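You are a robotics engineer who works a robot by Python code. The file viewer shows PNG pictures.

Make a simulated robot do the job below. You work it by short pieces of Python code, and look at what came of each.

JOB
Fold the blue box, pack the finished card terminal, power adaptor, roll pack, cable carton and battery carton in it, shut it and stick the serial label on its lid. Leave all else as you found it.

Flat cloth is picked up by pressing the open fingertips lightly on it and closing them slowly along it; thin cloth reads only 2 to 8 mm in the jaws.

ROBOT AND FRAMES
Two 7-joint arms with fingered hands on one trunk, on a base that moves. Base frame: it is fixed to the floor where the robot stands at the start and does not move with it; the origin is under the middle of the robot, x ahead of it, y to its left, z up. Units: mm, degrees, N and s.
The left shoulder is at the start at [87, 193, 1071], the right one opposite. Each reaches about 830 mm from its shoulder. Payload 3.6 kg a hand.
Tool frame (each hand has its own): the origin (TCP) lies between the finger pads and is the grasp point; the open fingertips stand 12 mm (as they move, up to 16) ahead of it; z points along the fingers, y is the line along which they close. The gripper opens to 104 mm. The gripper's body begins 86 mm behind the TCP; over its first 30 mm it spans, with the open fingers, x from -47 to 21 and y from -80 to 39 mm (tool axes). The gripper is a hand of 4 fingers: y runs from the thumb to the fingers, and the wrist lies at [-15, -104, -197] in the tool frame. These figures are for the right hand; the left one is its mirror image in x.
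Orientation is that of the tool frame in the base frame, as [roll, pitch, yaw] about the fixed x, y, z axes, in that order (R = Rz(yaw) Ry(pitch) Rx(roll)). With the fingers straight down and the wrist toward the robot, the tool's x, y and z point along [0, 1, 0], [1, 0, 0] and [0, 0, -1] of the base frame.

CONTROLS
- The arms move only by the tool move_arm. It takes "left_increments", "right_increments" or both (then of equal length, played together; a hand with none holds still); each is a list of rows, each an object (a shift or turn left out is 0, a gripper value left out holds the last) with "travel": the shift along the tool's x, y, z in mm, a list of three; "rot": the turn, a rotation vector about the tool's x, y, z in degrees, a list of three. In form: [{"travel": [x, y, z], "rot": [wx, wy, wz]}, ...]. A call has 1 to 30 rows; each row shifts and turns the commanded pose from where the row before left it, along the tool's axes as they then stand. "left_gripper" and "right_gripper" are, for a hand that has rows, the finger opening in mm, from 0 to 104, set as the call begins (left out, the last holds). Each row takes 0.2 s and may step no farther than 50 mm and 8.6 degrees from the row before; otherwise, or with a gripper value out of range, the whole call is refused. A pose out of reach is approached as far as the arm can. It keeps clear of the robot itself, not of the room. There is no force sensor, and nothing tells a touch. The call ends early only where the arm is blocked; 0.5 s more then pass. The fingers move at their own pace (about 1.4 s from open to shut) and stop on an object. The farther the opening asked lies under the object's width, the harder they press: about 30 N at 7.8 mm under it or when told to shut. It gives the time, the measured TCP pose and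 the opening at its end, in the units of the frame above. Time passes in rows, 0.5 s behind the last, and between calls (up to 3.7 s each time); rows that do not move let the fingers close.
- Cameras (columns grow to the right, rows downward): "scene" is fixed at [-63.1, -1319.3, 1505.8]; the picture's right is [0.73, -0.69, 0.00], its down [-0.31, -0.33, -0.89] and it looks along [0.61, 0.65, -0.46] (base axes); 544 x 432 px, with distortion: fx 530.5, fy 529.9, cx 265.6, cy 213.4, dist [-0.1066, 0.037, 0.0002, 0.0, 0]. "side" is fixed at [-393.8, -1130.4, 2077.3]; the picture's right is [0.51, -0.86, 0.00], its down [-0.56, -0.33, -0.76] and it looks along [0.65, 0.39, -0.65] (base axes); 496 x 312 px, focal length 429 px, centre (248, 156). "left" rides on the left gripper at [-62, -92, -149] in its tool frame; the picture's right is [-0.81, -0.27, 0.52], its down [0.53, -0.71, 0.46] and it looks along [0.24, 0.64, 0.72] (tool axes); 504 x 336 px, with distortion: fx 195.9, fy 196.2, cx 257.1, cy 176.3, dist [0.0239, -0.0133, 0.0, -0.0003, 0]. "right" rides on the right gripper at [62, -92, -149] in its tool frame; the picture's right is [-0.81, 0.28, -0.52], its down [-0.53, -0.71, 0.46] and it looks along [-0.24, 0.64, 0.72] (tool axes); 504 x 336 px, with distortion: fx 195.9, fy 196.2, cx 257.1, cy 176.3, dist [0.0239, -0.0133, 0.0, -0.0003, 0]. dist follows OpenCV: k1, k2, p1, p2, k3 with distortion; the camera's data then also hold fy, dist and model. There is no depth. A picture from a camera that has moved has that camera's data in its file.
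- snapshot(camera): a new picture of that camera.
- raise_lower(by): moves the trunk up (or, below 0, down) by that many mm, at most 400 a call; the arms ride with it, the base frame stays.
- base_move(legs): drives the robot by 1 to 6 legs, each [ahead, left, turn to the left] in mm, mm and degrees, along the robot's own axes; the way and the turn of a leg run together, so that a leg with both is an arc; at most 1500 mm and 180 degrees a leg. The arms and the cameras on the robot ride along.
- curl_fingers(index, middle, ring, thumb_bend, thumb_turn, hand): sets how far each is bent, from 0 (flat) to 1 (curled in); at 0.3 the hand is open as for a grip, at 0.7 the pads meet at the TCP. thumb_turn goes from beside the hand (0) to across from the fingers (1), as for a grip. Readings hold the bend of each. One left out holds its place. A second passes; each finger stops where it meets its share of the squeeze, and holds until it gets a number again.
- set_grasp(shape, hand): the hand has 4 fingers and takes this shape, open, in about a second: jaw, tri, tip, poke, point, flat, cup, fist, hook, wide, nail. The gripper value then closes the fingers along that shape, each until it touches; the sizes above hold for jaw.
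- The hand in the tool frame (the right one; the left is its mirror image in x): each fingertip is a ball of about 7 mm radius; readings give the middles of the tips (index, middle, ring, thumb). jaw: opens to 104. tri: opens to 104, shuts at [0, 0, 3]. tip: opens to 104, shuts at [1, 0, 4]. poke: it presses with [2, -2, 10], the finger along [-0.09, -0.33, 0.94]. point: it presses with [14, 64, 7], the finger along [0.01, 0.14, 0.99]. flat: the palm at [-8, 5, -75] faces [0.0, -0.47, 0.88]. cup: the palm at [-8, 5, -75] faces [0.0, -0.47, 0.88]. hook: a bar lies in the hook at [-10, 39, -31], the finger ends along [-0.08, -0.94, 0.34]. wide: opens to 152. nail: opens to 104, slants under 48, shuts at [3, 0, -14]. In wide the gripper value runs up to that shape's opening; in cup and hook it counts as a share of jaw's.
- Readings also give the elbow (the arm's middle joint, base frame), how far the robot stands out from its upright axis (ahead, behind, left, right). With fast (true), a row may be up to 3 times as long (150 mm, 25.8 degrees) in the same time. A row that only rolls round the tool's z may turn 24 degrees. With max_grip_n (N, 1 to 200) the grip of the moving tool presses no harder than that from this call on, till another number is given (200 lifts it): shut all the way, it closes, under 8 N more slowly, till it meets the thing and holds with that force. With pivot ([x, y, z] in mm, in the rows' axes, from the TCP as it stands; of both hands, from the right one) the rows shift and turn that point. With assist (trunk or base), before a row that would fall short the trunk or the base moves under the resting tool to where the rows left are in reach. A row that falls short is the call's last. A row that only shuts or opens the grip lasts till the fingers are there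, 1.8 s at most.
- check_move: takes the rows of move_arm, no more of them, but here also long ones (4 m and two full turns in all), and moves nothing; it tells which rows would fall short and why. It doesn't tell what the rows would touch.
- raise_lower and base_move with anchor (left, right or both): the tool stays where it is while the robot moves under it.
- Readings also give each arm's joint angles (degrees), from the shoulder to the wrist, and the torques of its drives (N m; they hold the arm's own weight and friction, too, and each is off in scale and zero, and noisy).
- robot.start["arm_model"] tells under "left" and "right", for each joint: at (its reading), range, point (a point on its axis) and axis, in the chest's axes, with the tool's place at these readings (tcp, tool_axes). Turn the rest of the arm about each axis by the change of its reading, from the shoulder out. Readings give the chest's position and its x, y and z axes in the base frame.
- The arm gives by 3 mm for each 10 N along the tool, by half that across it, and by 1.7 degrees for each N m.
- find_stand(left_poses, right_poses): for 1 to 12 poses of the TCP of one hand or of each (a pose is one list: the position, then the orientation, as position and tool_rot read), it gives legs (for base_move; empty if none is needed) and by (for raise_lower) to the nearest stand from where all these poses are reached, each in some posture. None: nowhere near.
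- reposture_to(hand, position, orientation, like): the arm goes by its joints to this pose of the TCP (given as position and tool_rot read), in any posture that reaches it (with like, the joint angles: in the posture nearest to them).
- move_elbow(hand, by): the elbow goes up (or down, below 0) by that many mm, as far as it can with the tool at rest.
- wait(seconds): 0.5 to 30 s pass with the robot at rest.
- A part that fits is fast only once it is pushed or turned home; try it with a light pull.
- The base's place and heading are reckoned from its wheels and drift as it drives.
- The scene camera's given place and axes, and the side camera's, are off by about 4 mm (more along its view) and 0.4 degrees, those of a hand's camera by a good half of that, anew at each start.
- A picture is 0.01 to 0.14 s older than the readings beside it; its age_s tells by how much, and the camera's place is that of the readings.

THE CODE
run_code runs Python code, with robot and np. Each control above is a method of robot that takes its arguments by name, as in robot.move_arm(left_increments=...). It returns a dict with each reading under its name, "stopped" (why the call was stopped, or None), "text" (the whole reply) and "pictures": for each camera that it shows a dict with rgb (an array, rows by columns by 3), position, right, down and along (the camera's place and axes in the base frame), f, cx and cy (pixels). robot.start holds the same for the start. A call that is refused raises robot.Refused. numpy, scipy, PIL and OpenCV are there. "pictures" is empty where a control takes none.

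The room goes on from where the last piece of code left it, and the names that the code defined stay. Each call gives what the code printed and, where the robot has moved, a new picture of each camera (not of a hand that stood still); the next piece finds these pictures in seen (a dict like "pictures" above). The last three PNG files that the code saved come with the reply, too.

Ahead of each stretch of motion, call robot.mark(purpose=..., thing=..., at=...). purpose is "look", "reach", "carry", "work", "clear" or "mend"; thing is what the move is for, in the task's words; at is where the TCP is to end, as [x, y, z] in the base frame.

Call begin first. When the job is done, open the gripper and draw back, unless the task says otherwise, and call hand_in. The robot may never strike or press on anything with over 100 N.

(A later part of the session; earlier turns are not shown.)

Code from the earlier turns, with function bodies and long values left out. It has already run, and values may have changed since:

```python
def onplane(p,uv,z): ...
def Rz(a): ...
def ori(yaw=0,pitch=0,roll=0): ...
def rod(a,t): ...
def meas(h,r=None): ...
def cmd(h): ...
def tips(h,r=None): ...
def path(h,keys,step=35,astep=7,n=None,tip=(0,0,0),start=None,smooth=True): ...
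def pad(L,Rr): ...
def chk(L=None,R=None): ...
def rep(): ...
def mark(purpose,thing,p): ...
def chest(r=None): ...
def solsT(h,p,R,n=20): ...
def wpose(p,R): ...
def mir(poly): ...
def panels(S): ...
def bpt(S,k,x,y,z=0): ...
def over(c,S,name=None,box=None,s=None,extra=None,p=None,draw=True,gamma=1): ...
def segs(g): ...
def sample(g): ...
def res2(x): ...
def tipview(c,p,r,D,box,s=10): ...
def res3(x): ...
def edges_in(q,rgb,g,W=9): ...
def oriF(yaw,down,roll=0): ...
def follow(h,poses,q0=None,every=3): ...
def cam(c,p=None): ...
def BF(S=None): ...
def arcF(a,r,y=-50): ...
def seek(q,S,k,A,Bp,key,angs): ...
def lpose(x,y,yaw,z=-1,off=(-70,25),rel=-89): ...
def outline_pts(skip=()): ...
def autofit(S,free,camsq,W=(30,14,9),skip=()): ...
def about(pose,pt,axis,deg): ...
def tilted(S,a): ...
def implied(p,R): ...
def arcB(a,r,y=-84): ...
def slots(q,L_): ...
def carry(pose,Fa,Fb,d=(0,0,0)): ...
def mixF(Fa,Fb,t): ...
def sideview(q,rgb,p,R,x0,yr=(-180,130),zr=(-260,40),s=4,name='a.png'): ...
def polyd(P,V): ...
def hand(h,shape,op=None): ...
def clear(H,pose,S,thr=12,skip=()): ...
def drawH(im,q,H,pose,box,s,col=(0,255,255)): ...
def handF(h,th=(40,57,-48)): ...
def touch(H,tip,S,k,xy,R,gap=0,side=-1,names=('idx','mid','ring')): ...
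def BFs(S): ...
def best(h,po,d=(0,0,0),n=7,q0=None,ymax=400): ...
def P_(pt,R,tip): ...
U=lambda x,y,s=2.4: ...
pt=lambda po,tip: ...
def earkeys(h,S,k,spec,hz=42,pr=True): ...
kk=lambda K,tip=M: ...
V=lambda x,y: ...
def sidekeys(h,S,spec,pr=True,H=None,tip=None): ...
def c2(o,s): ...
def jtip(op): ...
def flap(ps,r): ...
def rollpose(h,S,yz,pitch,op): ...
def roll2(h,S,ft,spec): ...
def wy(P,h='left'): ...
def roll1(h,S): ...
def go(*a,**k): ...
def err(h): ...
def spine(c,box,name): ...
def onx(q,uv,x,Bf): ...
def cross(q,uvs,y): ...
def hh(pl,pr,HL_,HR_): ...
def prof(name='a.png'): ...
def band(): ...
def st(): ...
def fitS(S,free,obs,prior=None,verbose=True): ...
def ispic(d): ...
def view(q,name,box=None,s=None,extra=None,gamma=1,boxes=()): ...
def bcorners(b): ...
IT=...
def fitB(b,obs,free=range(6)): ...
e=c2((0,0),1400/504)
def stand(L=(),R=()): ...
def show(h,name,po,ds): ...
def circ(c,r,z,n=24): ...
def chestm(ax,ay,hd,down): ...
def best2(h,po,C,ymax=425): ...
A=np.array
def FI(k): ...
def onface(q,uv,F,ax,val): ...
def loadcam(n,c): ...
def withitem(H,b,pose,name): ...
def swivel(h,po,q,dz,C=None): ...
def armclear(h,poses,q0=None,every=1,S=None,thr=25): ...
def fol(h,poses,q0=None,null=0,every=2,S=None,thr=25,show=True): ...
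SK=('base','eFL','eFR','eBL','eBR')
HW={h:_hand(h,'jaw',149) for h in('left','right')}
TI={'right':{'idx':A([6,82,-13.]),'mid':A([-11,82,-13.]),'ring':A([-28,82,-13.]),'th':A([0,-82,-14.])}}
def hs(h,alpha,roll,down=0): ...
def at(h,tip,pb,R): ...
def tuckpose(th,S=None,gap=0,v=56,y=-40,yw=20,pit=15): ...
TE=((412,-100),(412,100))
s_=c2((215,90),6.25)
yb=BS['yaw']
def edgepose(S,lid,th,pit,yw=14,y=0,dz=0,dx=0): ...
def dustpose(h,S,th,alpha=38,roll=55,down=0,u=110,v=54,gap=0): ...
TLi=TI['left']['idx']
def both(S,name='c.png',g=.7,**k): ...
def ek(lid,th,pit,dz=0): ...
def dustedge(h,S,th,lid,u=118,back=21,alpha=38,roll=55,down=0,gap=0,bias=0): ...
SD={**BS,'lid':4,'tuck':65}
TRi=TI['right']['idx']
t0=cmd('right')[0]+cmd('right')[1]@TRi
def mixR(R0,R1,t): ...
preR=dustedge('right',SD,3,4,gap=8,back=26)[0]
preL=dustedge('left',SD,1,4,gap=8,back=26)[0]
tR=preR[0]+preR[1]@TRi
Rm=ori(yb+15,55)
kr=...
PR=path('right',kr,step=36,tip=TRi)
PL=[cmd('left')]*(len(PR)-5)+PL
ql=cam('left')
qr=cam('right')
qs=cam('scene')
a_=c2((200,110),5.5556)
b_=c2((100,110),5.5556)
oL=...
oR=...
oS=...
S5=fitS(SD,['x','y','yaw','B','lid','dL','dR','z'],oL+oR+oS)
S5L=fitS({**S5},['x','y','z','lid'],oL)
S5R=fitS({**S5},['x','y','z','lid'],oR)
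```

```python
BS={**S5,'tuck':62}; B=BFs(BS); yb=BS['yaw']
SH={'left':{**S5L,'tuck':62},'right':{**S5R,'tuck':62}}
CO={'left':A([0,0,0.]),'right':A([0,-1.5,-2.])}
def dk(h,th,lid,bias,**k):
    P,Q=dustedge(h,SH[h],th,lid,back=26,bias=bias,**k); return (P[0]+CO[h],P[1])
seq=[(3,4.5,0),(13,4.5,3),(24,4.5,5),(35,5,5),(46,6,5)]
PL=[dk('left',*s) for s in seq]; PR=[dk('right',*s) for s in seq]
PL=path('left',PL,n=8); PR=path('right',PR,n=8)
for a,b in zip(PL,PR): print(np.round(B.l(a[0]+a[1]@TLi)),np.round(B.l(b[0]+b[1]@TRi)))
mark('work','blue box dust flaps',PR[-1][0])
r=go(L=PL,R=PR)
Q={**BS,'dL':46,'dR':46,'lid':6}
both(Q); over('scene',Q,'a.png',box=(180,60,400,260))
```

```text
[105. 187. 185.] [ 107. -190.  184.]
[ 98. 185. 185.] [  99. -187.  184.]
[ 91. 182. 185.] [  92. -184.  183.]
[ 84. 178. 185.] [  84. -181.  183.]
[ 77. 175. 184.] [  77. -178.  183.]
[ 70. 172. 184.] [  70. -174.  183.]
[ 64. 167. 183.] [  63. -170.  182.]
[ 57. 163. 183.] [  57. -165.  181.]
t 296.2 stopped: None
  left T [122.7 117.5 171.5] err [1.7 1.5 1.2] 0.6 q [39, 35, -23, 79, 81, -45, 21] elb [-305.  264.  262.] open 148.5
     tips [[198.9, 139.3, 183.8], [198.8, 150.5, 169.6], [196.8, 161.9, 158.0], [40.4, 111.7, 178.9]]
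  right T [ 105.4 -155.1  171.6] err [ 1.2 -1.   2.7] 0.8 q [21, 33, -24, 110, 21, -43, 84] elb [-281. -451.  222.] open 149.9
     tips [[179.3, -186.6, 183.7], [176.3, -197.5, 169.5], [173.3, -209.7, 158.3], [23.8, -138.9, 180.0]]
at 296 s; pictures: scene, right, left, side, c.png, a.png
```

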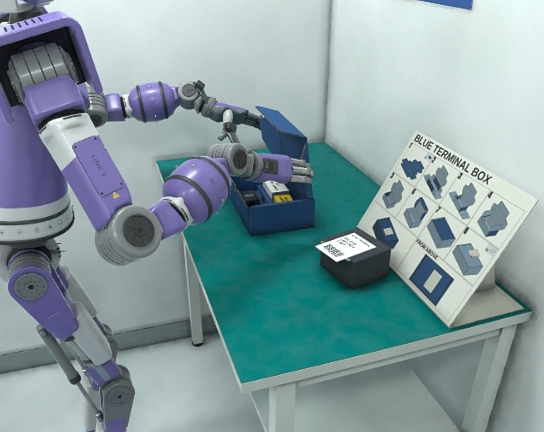

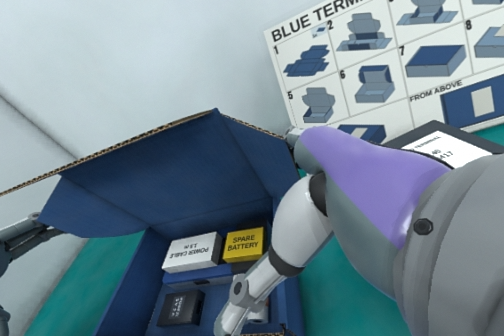

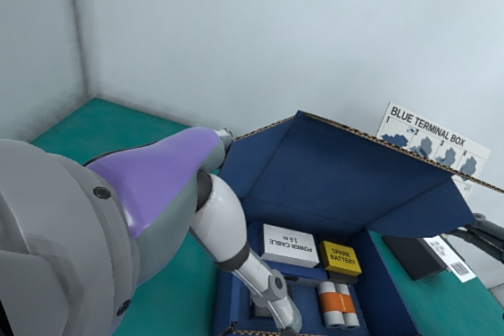

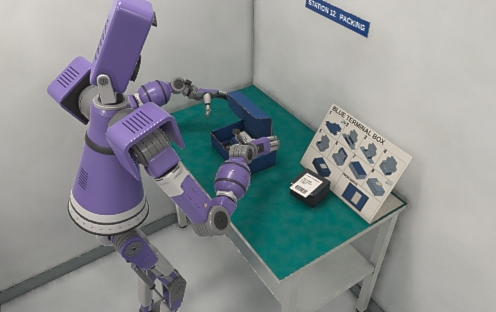

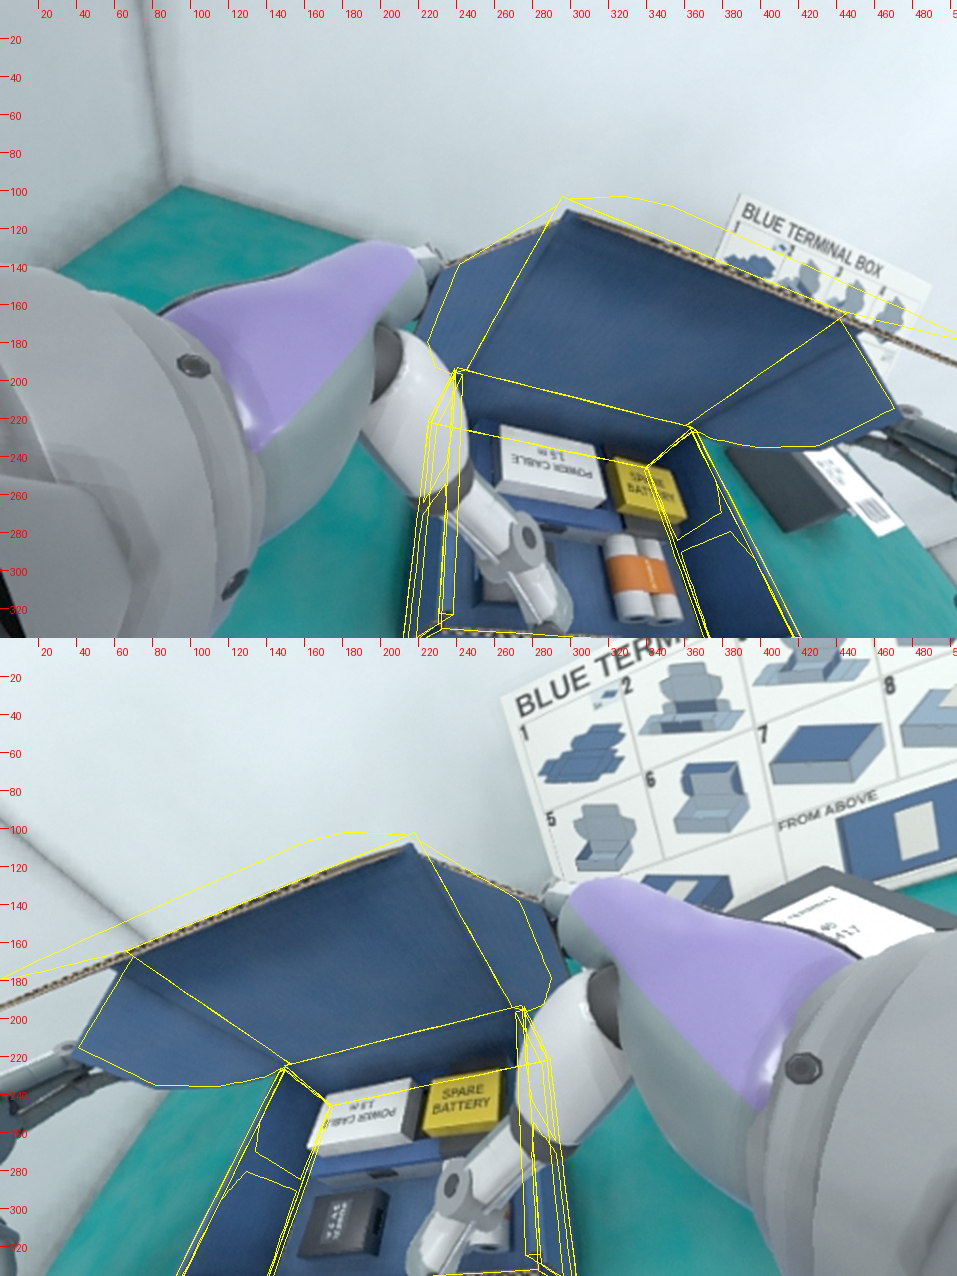

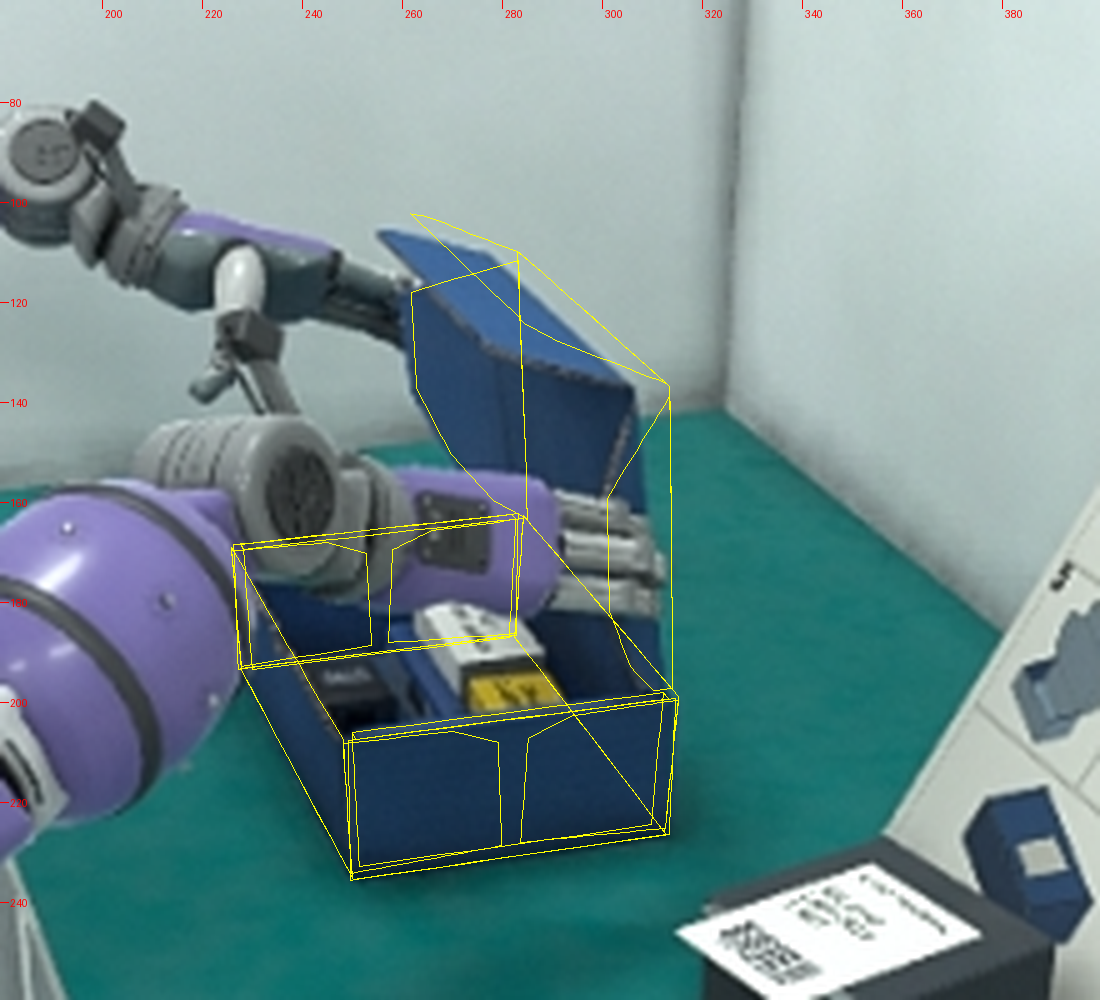

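```python
ql=cam('left'); qr=cam('right'); qs=cam('scene')
over('left',None,'a.png',gamma=.55)
over('right',None,'b.png',gamma=.55)
```

```text
at 296 s; pictures: a.png, b.png
```

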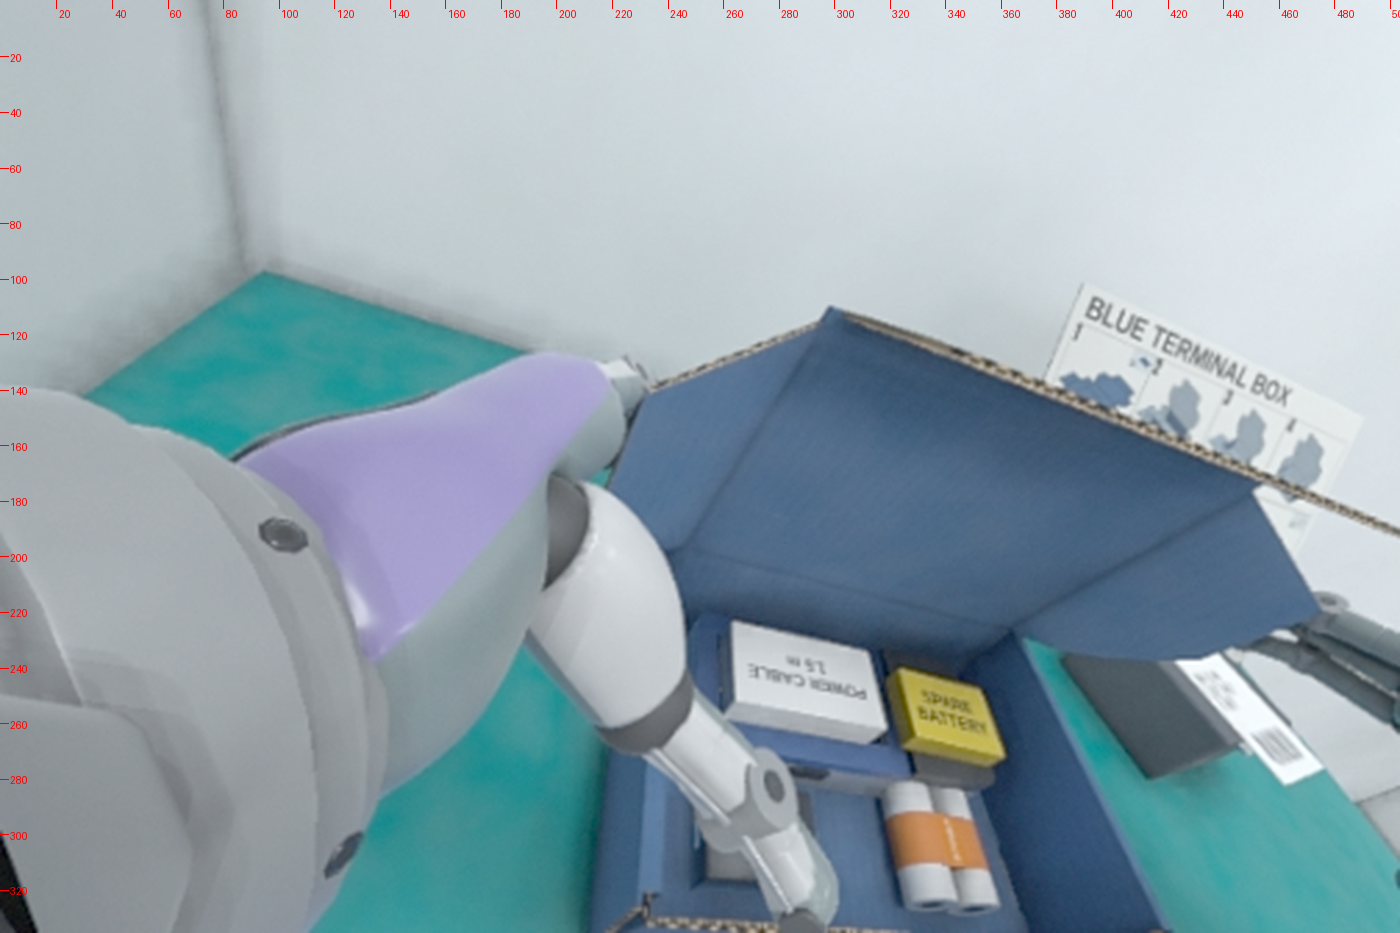

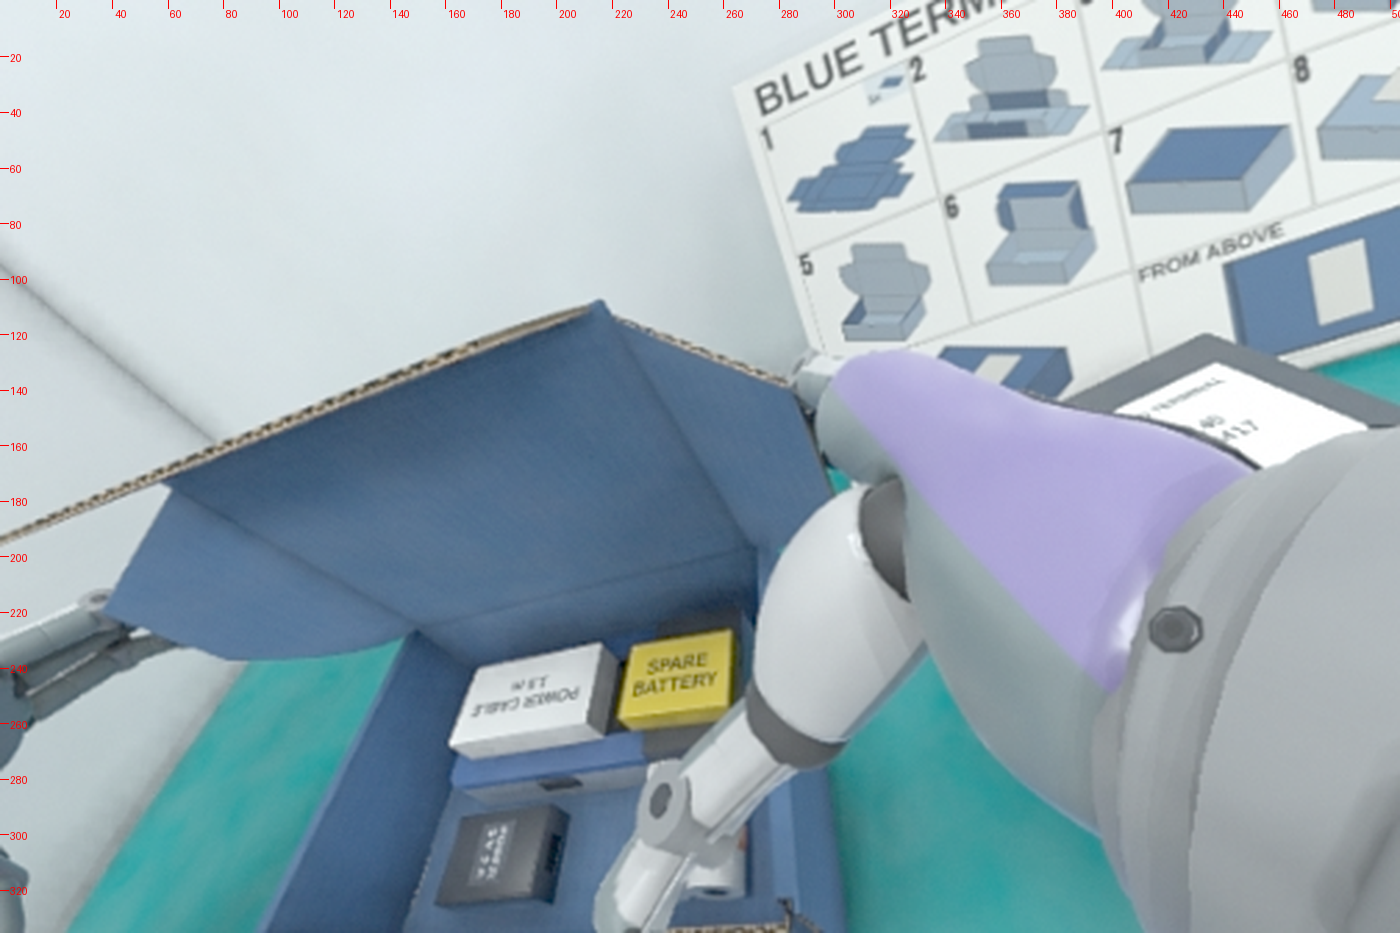

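```python
obs=[(ql,'dL',(303,193.5),e(650,394)),(ql,'dL',(330,122),e(820,325)),(ql,'lid',(167,122),e(690,549)),(ql,'lid',(167,-122),e(1012,629)),(ql,'dR',(303,-193.5),e(1319,607)),(ql,'dR',(243,-193.5),e(1222,655)),
(qr,'dR',(303,-193.5),e(791,391)),(qr,'dR',(330,-122),e(612,319)),(qr,'lid',(167,-122),e(752,546)),(qr,'lid',(167,122),e(417,628)),(qr,'dL',(303,193.5),e(104,609)),(qr,'dL',(243,193.5),e(202,657)),
(ql,'tuck',TE,e(1200,445)),(qr,'tuck',TE,e(200,462)),(ql,'F',((-167,-120),(-167,120)),e(720,925)),(qr,'F',((-167,-120),(-167,120)),e(740,930))]
S6=fitS({**BS,'dL':40,'dR':40,'lid':12},['x','y','yaw','B','lid','dL','dR','tuck','F'],obs+oS)
def flapxy(h,S):
    k='dL' if h=='left' else 'dR'; R,t=panels(S)[k]; return [np.round((p-t)@R-A([167,122 if h=='left' else -122,0]),1).tolist() for p in tips(h)[:3]]
for h in('left','right'): print(h,flapxy(h,S6),clear(HW[h],meas(h),S6,thr=12,skip=SK))
```

```text
{'x': 132.4, 'y': -20.4, 'yaw': -3.6, 'B': 91.0, 'lid': 5.8, 'dL': 35.8, 'dR': 35.1, 'tuck': 64.6, 'F': 87.1} res [-0.6, -0.3, 1.5, -1.8, -2.3, -0.2, -1.6, 0.3, 0.8, 1.1, -5.7, 0.9, 0.2, -1.0, -0.7, -1.3, -0.3, 0.4, 2.3, 0.5, 0.1, 1.0, 7.3, 0.7, 0.8, -0.9, 0.1, -0.1, -0.3, 1.0, 0.6, 0.5, 0.3, 0.9, -0.5, 0.6, 0.2, -0.6]
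left [[107.4, 43.2, -11.2], [93.4, 53.7, -15.8], [82.1, 65.2, -19.0]] ['idx-dL -5@296,194', 'mid-dL 1@277,200', 'ring-dL 6@255,198']
right [[107.1, -42.3, -11.1], [93.4, -53.6, -14.2], [82.5, -65.8, -18.3]] ['idx-dR -6@296,-194', 'mid-dR -1@277,-199', 'ring-dR 4@254,-198']
at 296 s; pictures: none, as the robot has not moved
```

```python
BS=dict(S6); B=BFs(BS)
SH={'left':{**S6,'y':S6['y']+1.2},'right':{**S6,'y':S6['y']-1.2}}
RDh={h:cmd(h)[1] for h in('left','right')}
def ftip(h,th,lid,u=107,v=44,bias=2,S=None,w=-11):
    s=1 if h=='left' else -1; k='dL' if h=='left' else 'dR'; Q=dict(S or SH[h]); Q[k]=th; Q['lid']=lid
    return bpt(Q,k,167+u,s*(122+v),w)-bias*(Rz(Q['yaw'])@A([0,s,0]))
CO={'left':A([0,0,-1.]),'right':A([0,0,-2.5])}
for h in('left','right'): print(h,np.round(tips(h)[0],1),np.round(ftip(h,36,5.8,bias=0),1),np.round(cmd(h)[0]+cmd(h)[1]@TI[h]['idx'],1))
seq=[(48,6),(60,6.5),(73,7),(86,8),(98,9)]
PL=path('left',[(ftip('left',*s)+CO['left'],RDh['left']) for s in seq],tip=TLi,n=8)
PR=path('right',[(ftip('right',*s)+CO['right'],RDh['right']) for s in seq],tip=TRi,n=8)
for a,b in zip(PL,PR): print(np.round(B.l(a[0]+a[1]@TLi)),np.round(B.l(b[0]+b[1]@TRi)),hh(a,b,HW['left'],HW['right']))
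Q={**BS,'dL':98,'dR':98,'lid':9}
print(clear(HW['left'],PL[-1],Q,thr=14,skip=SK),clear(HW['right'],PR[-1],Q,thr=14,skip=SK))
fol('left',PL,null=.005,show=False); fol('right',PR,null=.005,show=False)
mark('work','blue box dust flaps',PR[-1][0])
r=go(L=PL,R=PR)
both(Q); over('scene',Q,'a.png',box=(180,60,400,260))
```

```text
left [198.9 139.3 183.8] [198.2 141.  183.3] [199.8 139.8 182.7]
right [ 179.3 -186.6  183.7] [ 177.6 -188.8  183.3] [ 179.5 -187.2  181.3]
[ 51. 161. 182.] [  51. -161.  180.] thumb-thumb 228
[ 45. 158. 181.] [  45. -158.  179.] thumb-thumb 222
[ 40. 154. 180.] [  40. -154.  179.] thumb-thumb 214
[ 35. 149. 179.] [  35. -149.  178.] thumb-thumb 204
[ 31. 144. 179.] [  31. -144.  177.] thumb-thumb 194
[ 27. 138. 178.] [  27. -138.  176.] thumb-thumb 182
[ 24. 132. 177.] [  24. -132.  175.] thumb-thumb 171
[ 22. 126. 176.] [  22. -126.  174.] thumb-thumb 158
['idx-dL 0@273,166', 'mid-dL 10@260,170'] ['idx-dR 0@272,-166', 'mid-dR 10@258,-170']
  max |elbow y| 272 end [31, 37, -24, 92, 73, -41, 31] [-339.  270.  250.]
  max |elbow y| 449 end [17, 27, -26, 114, 12, -47, 85] [-301. -422.  201.]
t 298.4 stopped: None
  left T [ 85.7  81.7 164.1] err [2.3 1.5 0.8] 0.5 q [31, 37, -24, 92, 73, -41, 32] elb [-340.  272.  248.] open 149.3
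     tips [[162.1, 104.9, 176.5], [161.9, 114.9, 161.3], [159.9, 125.9, 150.4], [3.4, 76.1, 171.7]]
  right T [  72.1 -112.7  163.2] err [0.8 1.6 1.4] 0.6 q [18, 27, -26, 115, 11, -47, 86] elb [-300. -420.  201.] open 150.0
     tips [[146.0, -144.1, 175.3], [144.4, -155.2, 160.7], [140.0, -167.3, 150.0], [-9.5, -96.6, 171.7]]
at 298 s; pictures: scene, right, left, side, c.png, a.png
```

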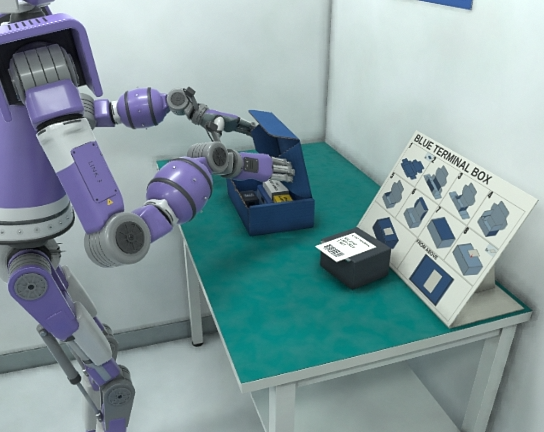

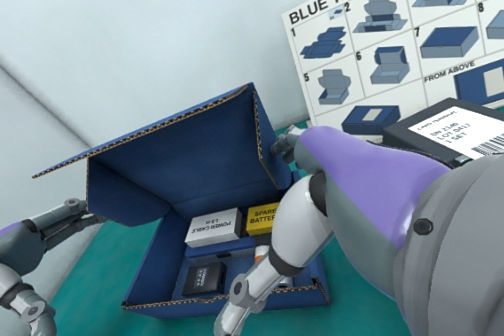

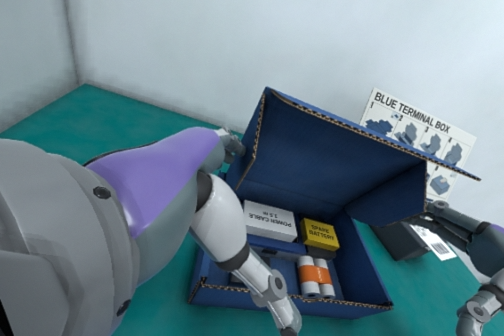

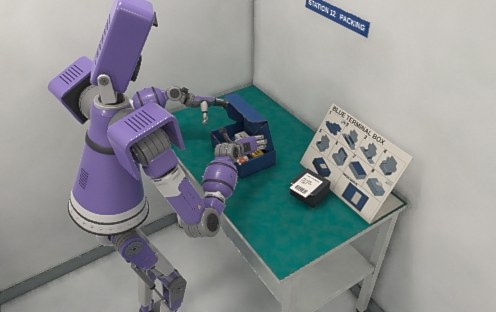

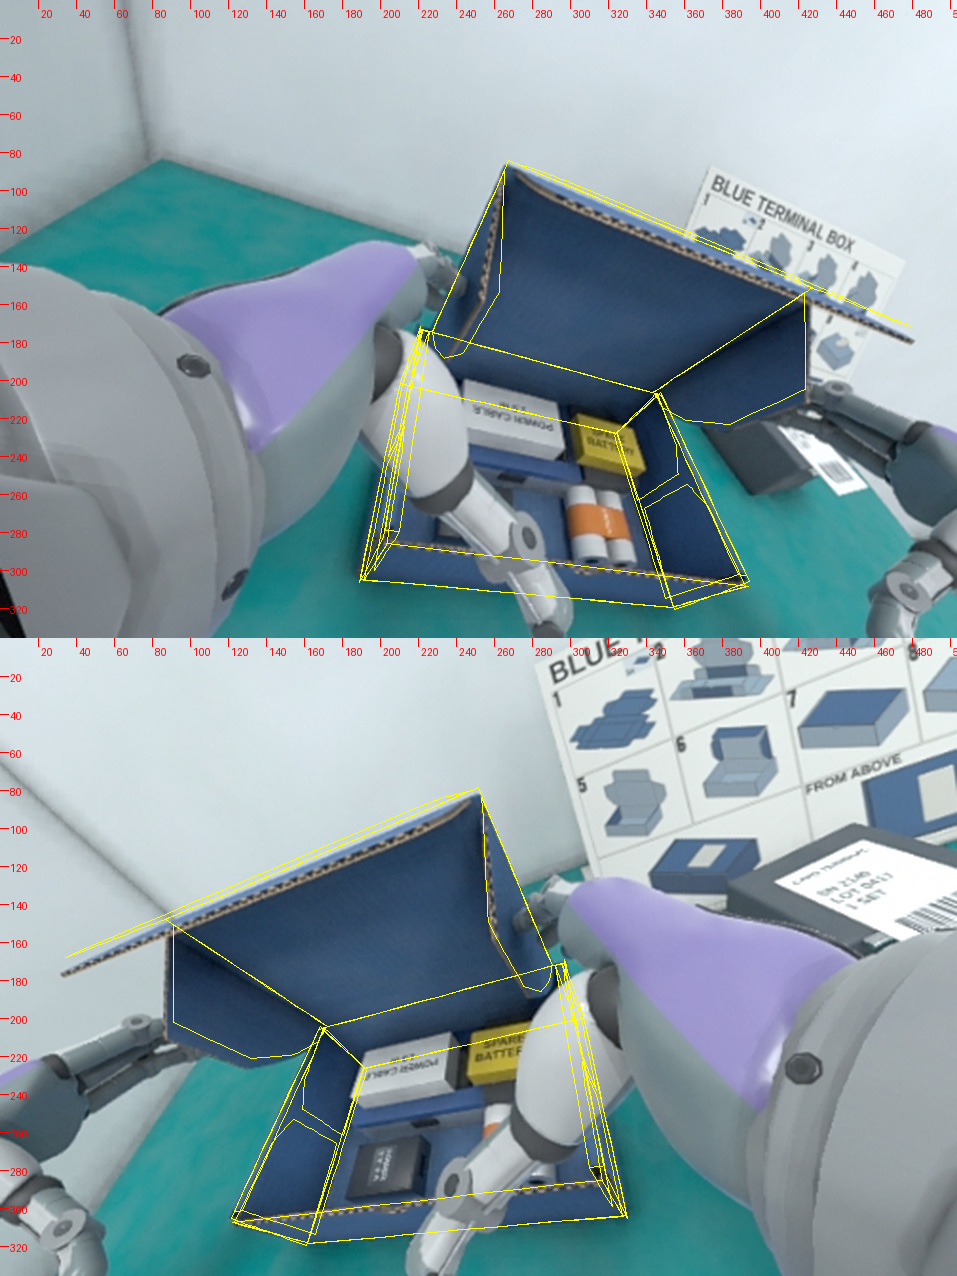

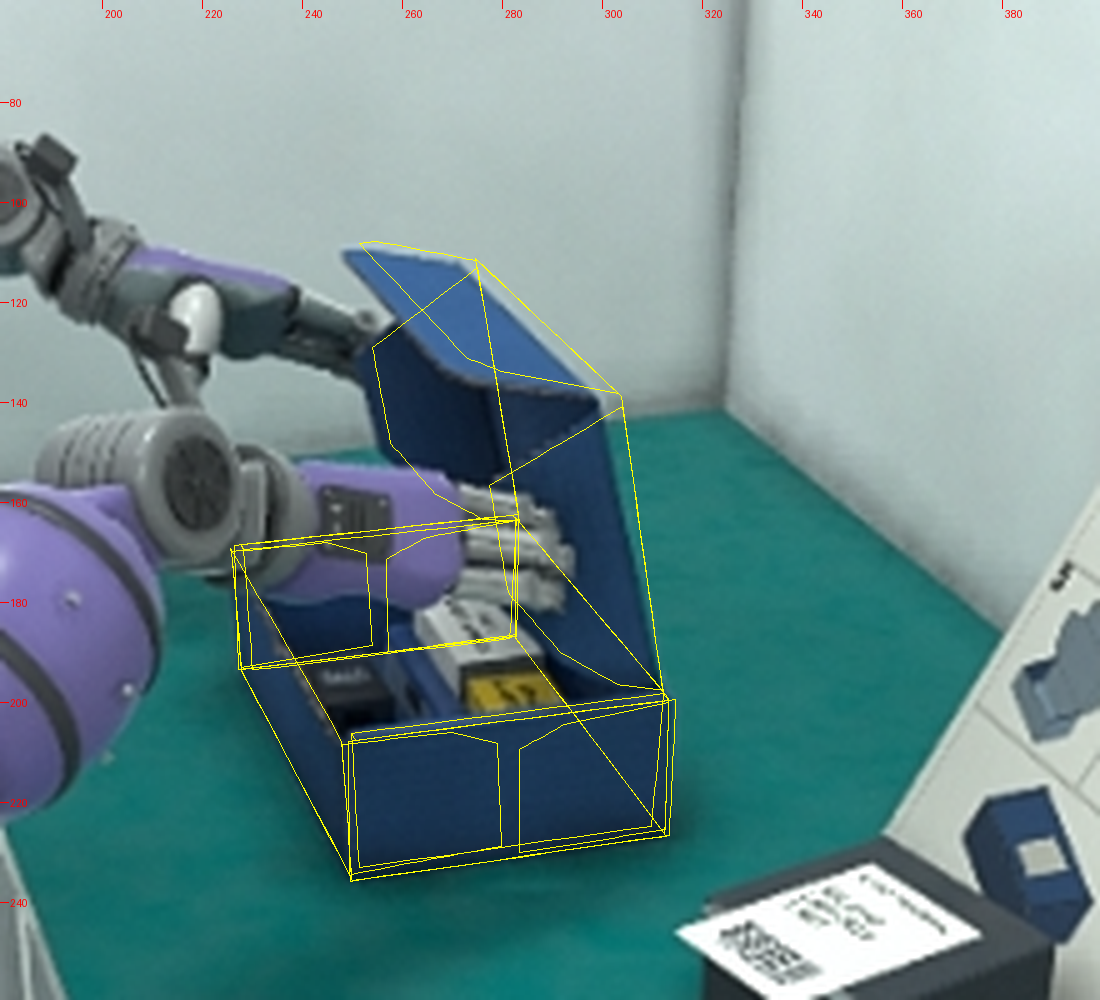

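```python
ql=cam('left'); qr=cam('right')
over('left',None,'a.png',box=(170,70,440,330),gamma=.5)
over('right',None,'b.png',box=(70,70,340,330),gamma=.5)
```

```text
at 298 s; pictures: a.png, b.png
```

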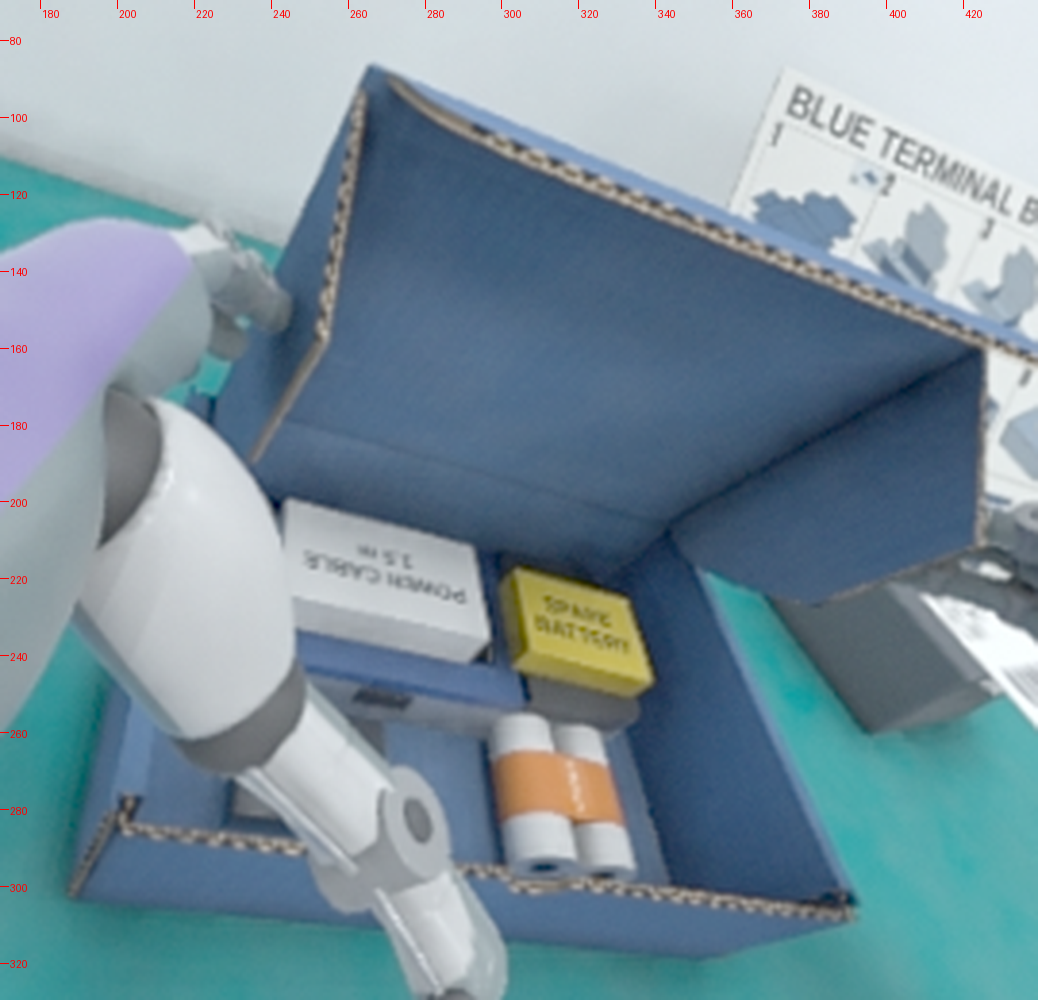

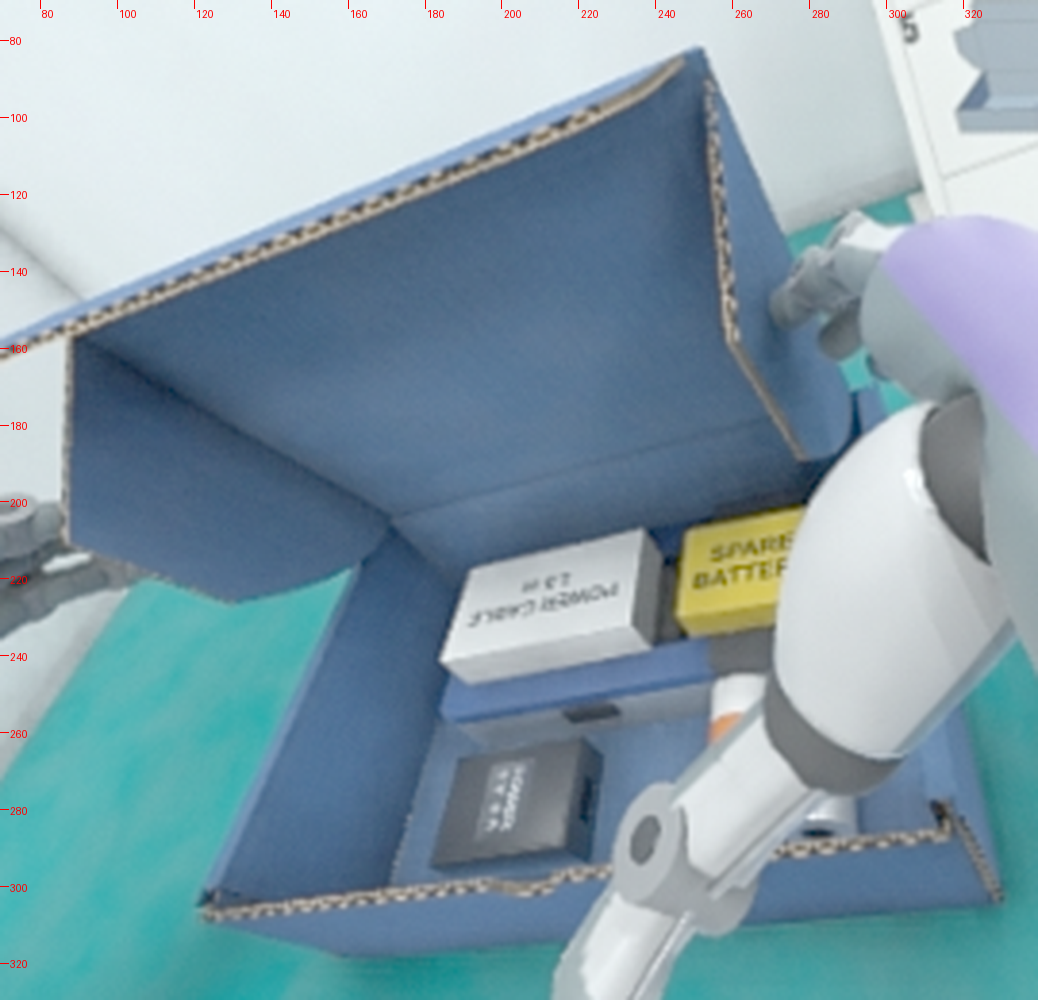

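```python
a_=c2((170,70),3.846); b_=c2((70,70),3.846)
obs=[(ql,'dL',(303,193.5,-1.2),a_(324,338)),(ql,'dL',(243,193.5,-1.2),a_(253,460)),(ql,'dL',(330,122,-1.2),a_(360,96)),(ql,'lid',(167,-122),a_(668,527)),(ql,'dR',(303,-193.5,-1.2),a_(980,543)),(ql,'dR',(243,-193.5,-1.2),a_(812,604)),(ql,'dR',(330,-122),a_(982,350)),
(qr,'dR',(303,-193.5,-1.2),b_(732,338)),(qr,'dR',(243,-193.5,-1.2),b_(803,458)),(qr,'dR',(330,-122,-1.2),b_(709,84)),(qr,'lid',(167,122),b_(392,517)),(qr,'dL',(303,193.5,-1.2),b_(67,540)),(qr,'dL',(243,193.5,-1.2),b_(230,603)),(qr,'dL',(330,122),b_(72,338)),
(ql,'tuck',((412,-100,-1.2),(412,100,-1.2)),a_(700,225)),(qr,'tuck',((412,-100,-1.2),(412,100,-1.2)),b_(350,216)),
(ql,'F',(-167,130.5,-1.2),a_(122,828)),(ql,'F',(-167,-130.5,-1.2),a_(854,915)),(qr,'F',(-167,130.5,-1.2),b_(203,914)),(qr,'F',(-167,-130.5,-1.2),b_(945,830)),
(ql,'base',(-88,133,-2),a_(72,897)),(qr,'base',(-88,-133,-2),b_(1000,900)),(ql,'base',(-88,-133,-2),a_(712,957)),(qr,'base',(-88,133,-2),b_(345,955))]
S7=fitS({**BS,'dL':95,'dR':95,'lid':13},['x','y','z','yaw','B','lid','dL','dR','tuck','F'],obs+oS)
B7=BFs(S7)
for h in('left','right'): print(h,flapxy(h,S7),np.round(B7.l(tips(h)[0]),1))
print(IT)
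for nm,q,uv,z in [('term LF top',qr,b_(440,716),32),('cable LF',qr,b_(441,660),57),('term RF',ql,a_(636,718),32),('batt RF',ql,a_(652,684),55),('batt RB',ql,a_(628,583),55),('adaptor FL',qr,b_(433,868),30),('roll R',ql,a_(634,868),14)]:
    print(nm,np.round(B7.l(onplane(q,uv,z).reshape(3))))
```

```text
{'x': 134.9, 'y': -19.5, 'z': -2.0, 'yaw': -3.7, 'B': 92.8, 'lid': 10.3, 'dL': 93.9, 'dR': 97.0, 'tuck': 64.6, 'F': 86.5} res [-0.6, 2.4, 0.4, 0.1, -0.3, -1.7, -0.7, -0.1, -0.8, 1.0, 2.4, 0.5, 0.2, -2.0, 0.0, 0.7, -0.5, -0.6, 0.1, -3.0, 0.5, 0.5, 0.3, 0.4, -0.4, -0.4, -0.2, -2.0, 0.4, -0.4, 0.7, 0.2, 0.3, 0.4, -0.4, -0.5, -0.1, -0.2, -0.4, 1.1, -1.0, 0.3, -2.5, 0.7, 2.9, -0.0, 0.4, 0.8, 1.2, 0.5, 0.9, 0.9, 0.3, 0.6, 1.0, -0.7]
left [[109.9, 39.2, -6.5], [95.3, 42.8, -16.8], [85.3, 47.2, -28.0]] [ 19.1 125.9 176.5]
right [[108.7, -39.3, -6.5], [94.8, -42.1, -18.1], [85.1, -46.5, -31.0]] [  19.2 -123.6  175.3]
{'term': [33, 309.2, 10.2, 195, 83.5, 34], 'adap': [245.9, 284.7, 2.5, 61.1, 40.2, 25.1], 'cable': [392.4, 275.1, -27.4, 95.3, 49.3, 21.8], 'batt': [-33.3, -505.3, -34.2, 64.9, 44.6, 16.0], 'roll': [191.3, -525, -36, 57, 58, 29], 'disp': [225, -384, 11, 125, 116, 76]}
term LF top [-6. 94. 32.]
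cable LF [ 6. 80. 57.]
term RF [  -3. -105.   32.]
batt RF [  2. -98.  55.]
batt RB [  59. -106.   55.]
adaptor FL [-70.  76.  30.]
roll R [-62. -94.  14.]
at 298 s; pictures: none, as the robot has not moved
```

```python
BS=dict(S7); BS['z']=0; BS['x']=133.5; B=BFs(BS); yb=BS['yaw']
HG=bpt(BS,'lid',167,0); AY=Rz(yb)@A([0,1,0.]); print(np.round(HG,1))
def swing(p,deg): return HG+rod(AY,np.radians(-deg))@(p-HG)
tl=cmd('left')[0]+cmd('left')[1]@TLi; tr=cmd('right')[0]+cmd('right')[1]@TRi
ang_=[7,14,21,28,35,41]
PL=[(swing(tl,a)-AY*1.0-RDh['left']@TLi,RDh['left']) for a in ang_]; PR=[(swing(tr,a)-RDh['right']@TRi,RDh['right']) for a in ang_]
for a,pl,pr in zip(ang_,PL,PR):
    Q={**BS,'lid':BS['lid']+a}
    print(np.round(B.l(pl[0]+pl[1]@TLi)),np.round(B.l(pr[0]+pr[1]@TRi)),clear(HW['left'],pl,Q,thr=14,skip=SK),clear(HW['right'],pr,Q,thr=14,skip=SK))
fol('left',PL,null=.005,every=5); fol('right',PR,null=.005,every=5); chk(L=PL,R=PR)
```

```text
[215.9 -24.8  80.4]
[ 10. 124. 167.] [  10. -127.  166.] ['idx-dL -5@274,160', 'mid-dL 5@262,167'] ['idx-dR -0@272,-159', 'mid-dR 10@260,-165']
[ -0. 124. 158.] [   0. -127.  157.] ['idx-dL -5@274,160', 'mid-dL 5@263,168'] ['idx-dR -0@272,-159', 'mid-dR 10@261,-167']
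[ -9. 124. 147.] [  -8. -127.  146.] ['idx-dL -5@274,160', 'mid-dL 5@264,170'] ['idx-dR -0@272,-159', 'mid-dR 10@262,-168']
[-17. 124. 135.] [ -15. -127.  134.] ['idx-dL -5@274,160', 'mid-dL 5@265,171'] ['idx-dR -0@272,-159', 'mid-dR 10@263,-169']
[-23. 124. 123.] [ -21. -127.  122.] ['idx-dL -5@274,160', 'mid-dL 5@266,172', 'ring-SL 8@-28,228', 'ring-pL 7@-28,204'] ['idx-dR -0@272,-159', 'mid-dR 10@265,-170', 'ring-SR 9@-26,-227', 'ring-pR 9@-26,-201']
[-27. 124. 112.] [ -25. -127.  111.] ['idx-dL -5@274,160', 'mid-dL 5@268,173', 'mid-SL 8@-29,231', 'ring-SL 0@-32,217', 'mid-pL 7@-29,214', 'ring-pL 1@-32,204', 'mid-IL 10@-29,205', 'ring-IL 10@-32,219'] ['idx-dR -0@272,-159', 'mid-dR 10@266,-171', 'mid-SR 7@-28,-230', 'ring-SR 3@-30,-216', 'mid-pR 6@-28,-211', 'ring-pR 4@-30,-201', 'mid-IR 11@-28,-206', 'ring-IR 13@-30,-220']
    0 [ 72.  80. 155.] [29, 38, -24, 94, 73, -40, 31] [-350.  273.  246.] [] 
    5 [36. 82. 99.] [20, 38, -23, 93, 79, -34, 21] [-385.  269.  234.] [] 
  max |elbow y| 274 end [20, 38, -23, 93, 79, -34, 21] [-385.  269.  234.]
    0 [  60. -114.  154.] [15, 27, -26, 116, 10, -46, 86] [-310. -424.  198.] [] 
    5 [  25. -111.   99.] [7, 25, -27, 113, 3, -37, 87] [-355. -419.  188.] [] 
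  max |elbow y| 424 end [7, 25, -27, 113, 3, -37, 87] [-355. -419.  188.]
check: every row is in reach
at 298 s; pictures: scene, side
```

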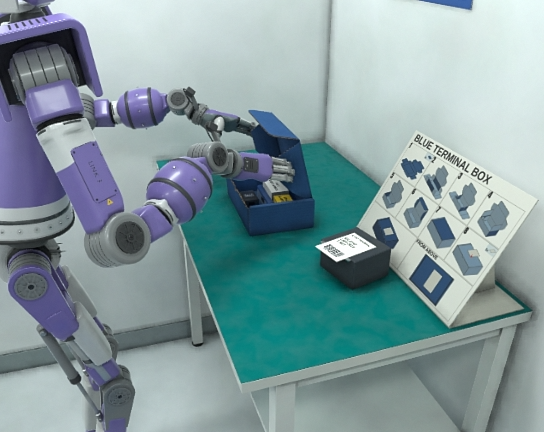

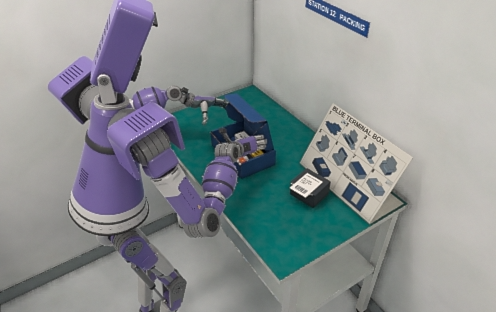

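```python
def rollR(h,a): return mixR(RDh[h],hs(h,40,43),a/41)
PL=[(swing(tl,a)-AY*0.7-rollR('left',a)@TLi,rollR('left',a)) for a in ang_]; PR=[(swing(tr,a)-rollR('right',a)@TRi,rollR('right',a)) for a in ang_]
Q={**BS,'lid':BS['lid']+41}
print(clear(HW['left'],PL[-1],Q,thr=14,skip=SK),clear(HW['right'],PR[-1],Q,thr=14,skip=SK))
fol('left',PL,null=.005,every=5); fol('right',PR,null=.005,every=5)
mark('work','blue box lid',PR[-1][0])
r=go(L=PL,R=PR)
both(Q,g=.6); over('scene',Q,'a.png',box=(180,80,400,280))
```

```text
['idx-dL -5@274,160', 'mid-dL 8@268,170', 'mid-SL 10@-28,233', 'ring-SL 8@-30,222', 'mid-pL 9@-28,210', 'ring-pL 8@-30,198', 'mid-IL 14@-28,203'] ['idx-dR -0@272,-159', 'mid-dR 13@267,-168', 'mid-SR 10@-27,-232', 'ring-SR 10@-29,-221', 'mid-pR 9@-27,-208', 'ring-pR 10@-29,-195']
    0 [ 72.  82. 155.] [30, 38, -24, 94, 73, -41, 30] [-347.  276.  250.] [] 
    5 [34. 96. 98.] [26, 41, -27, 93, 72, -42, 21] [-366.  286.  253.] [] 
  max |elbow y| 286 end [26, 41, -27, 93, 72, -42, 21] [-366.  286.  253.]
    0 [  60. -116.  153.] [17, 28, -27, 116, 11, -48, 85] [-304. -430.  202.] [] 
    5 [  21. -123.   97.] [14, 32, -32, 116, 11, -48, 80] [-316. -448.  208.] [] 
  max |elbow y| 448 end [14, 32, -32, 116, 11, -48, 80] [-316. -448.  208.]
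t 300.1 stopped: None
  left T [35.4 97.2 97. ] err [ 1.8  1.7 -1.2] 0.2 q [26, 41, -27, 92, 73, -42, 20] elb [-365.  284.  253.] open 149.3
     tips [[115.5, 108.3, 110.6], [115.2, 120.2, 98.0], [114.6, 133.5, 89.7], [-46.9, 100.6, 106.6]]
  right T [  21.2 -120.7   97.3] err [ 0.3  2.6 -0.1] 0.1 q [14, 32, -33, 115, 10, -48, 81] elb [-315. -446.  211.] open 150.4
     tips [[99.4, -143.0, 110.1], [96.8, -153.0, 98.4], [95.3, -168.0, 90.8], [-61.5, -113.5, 107.6]]
at 300 s; pictures: scene, right, left, side, c.png, a.png
```

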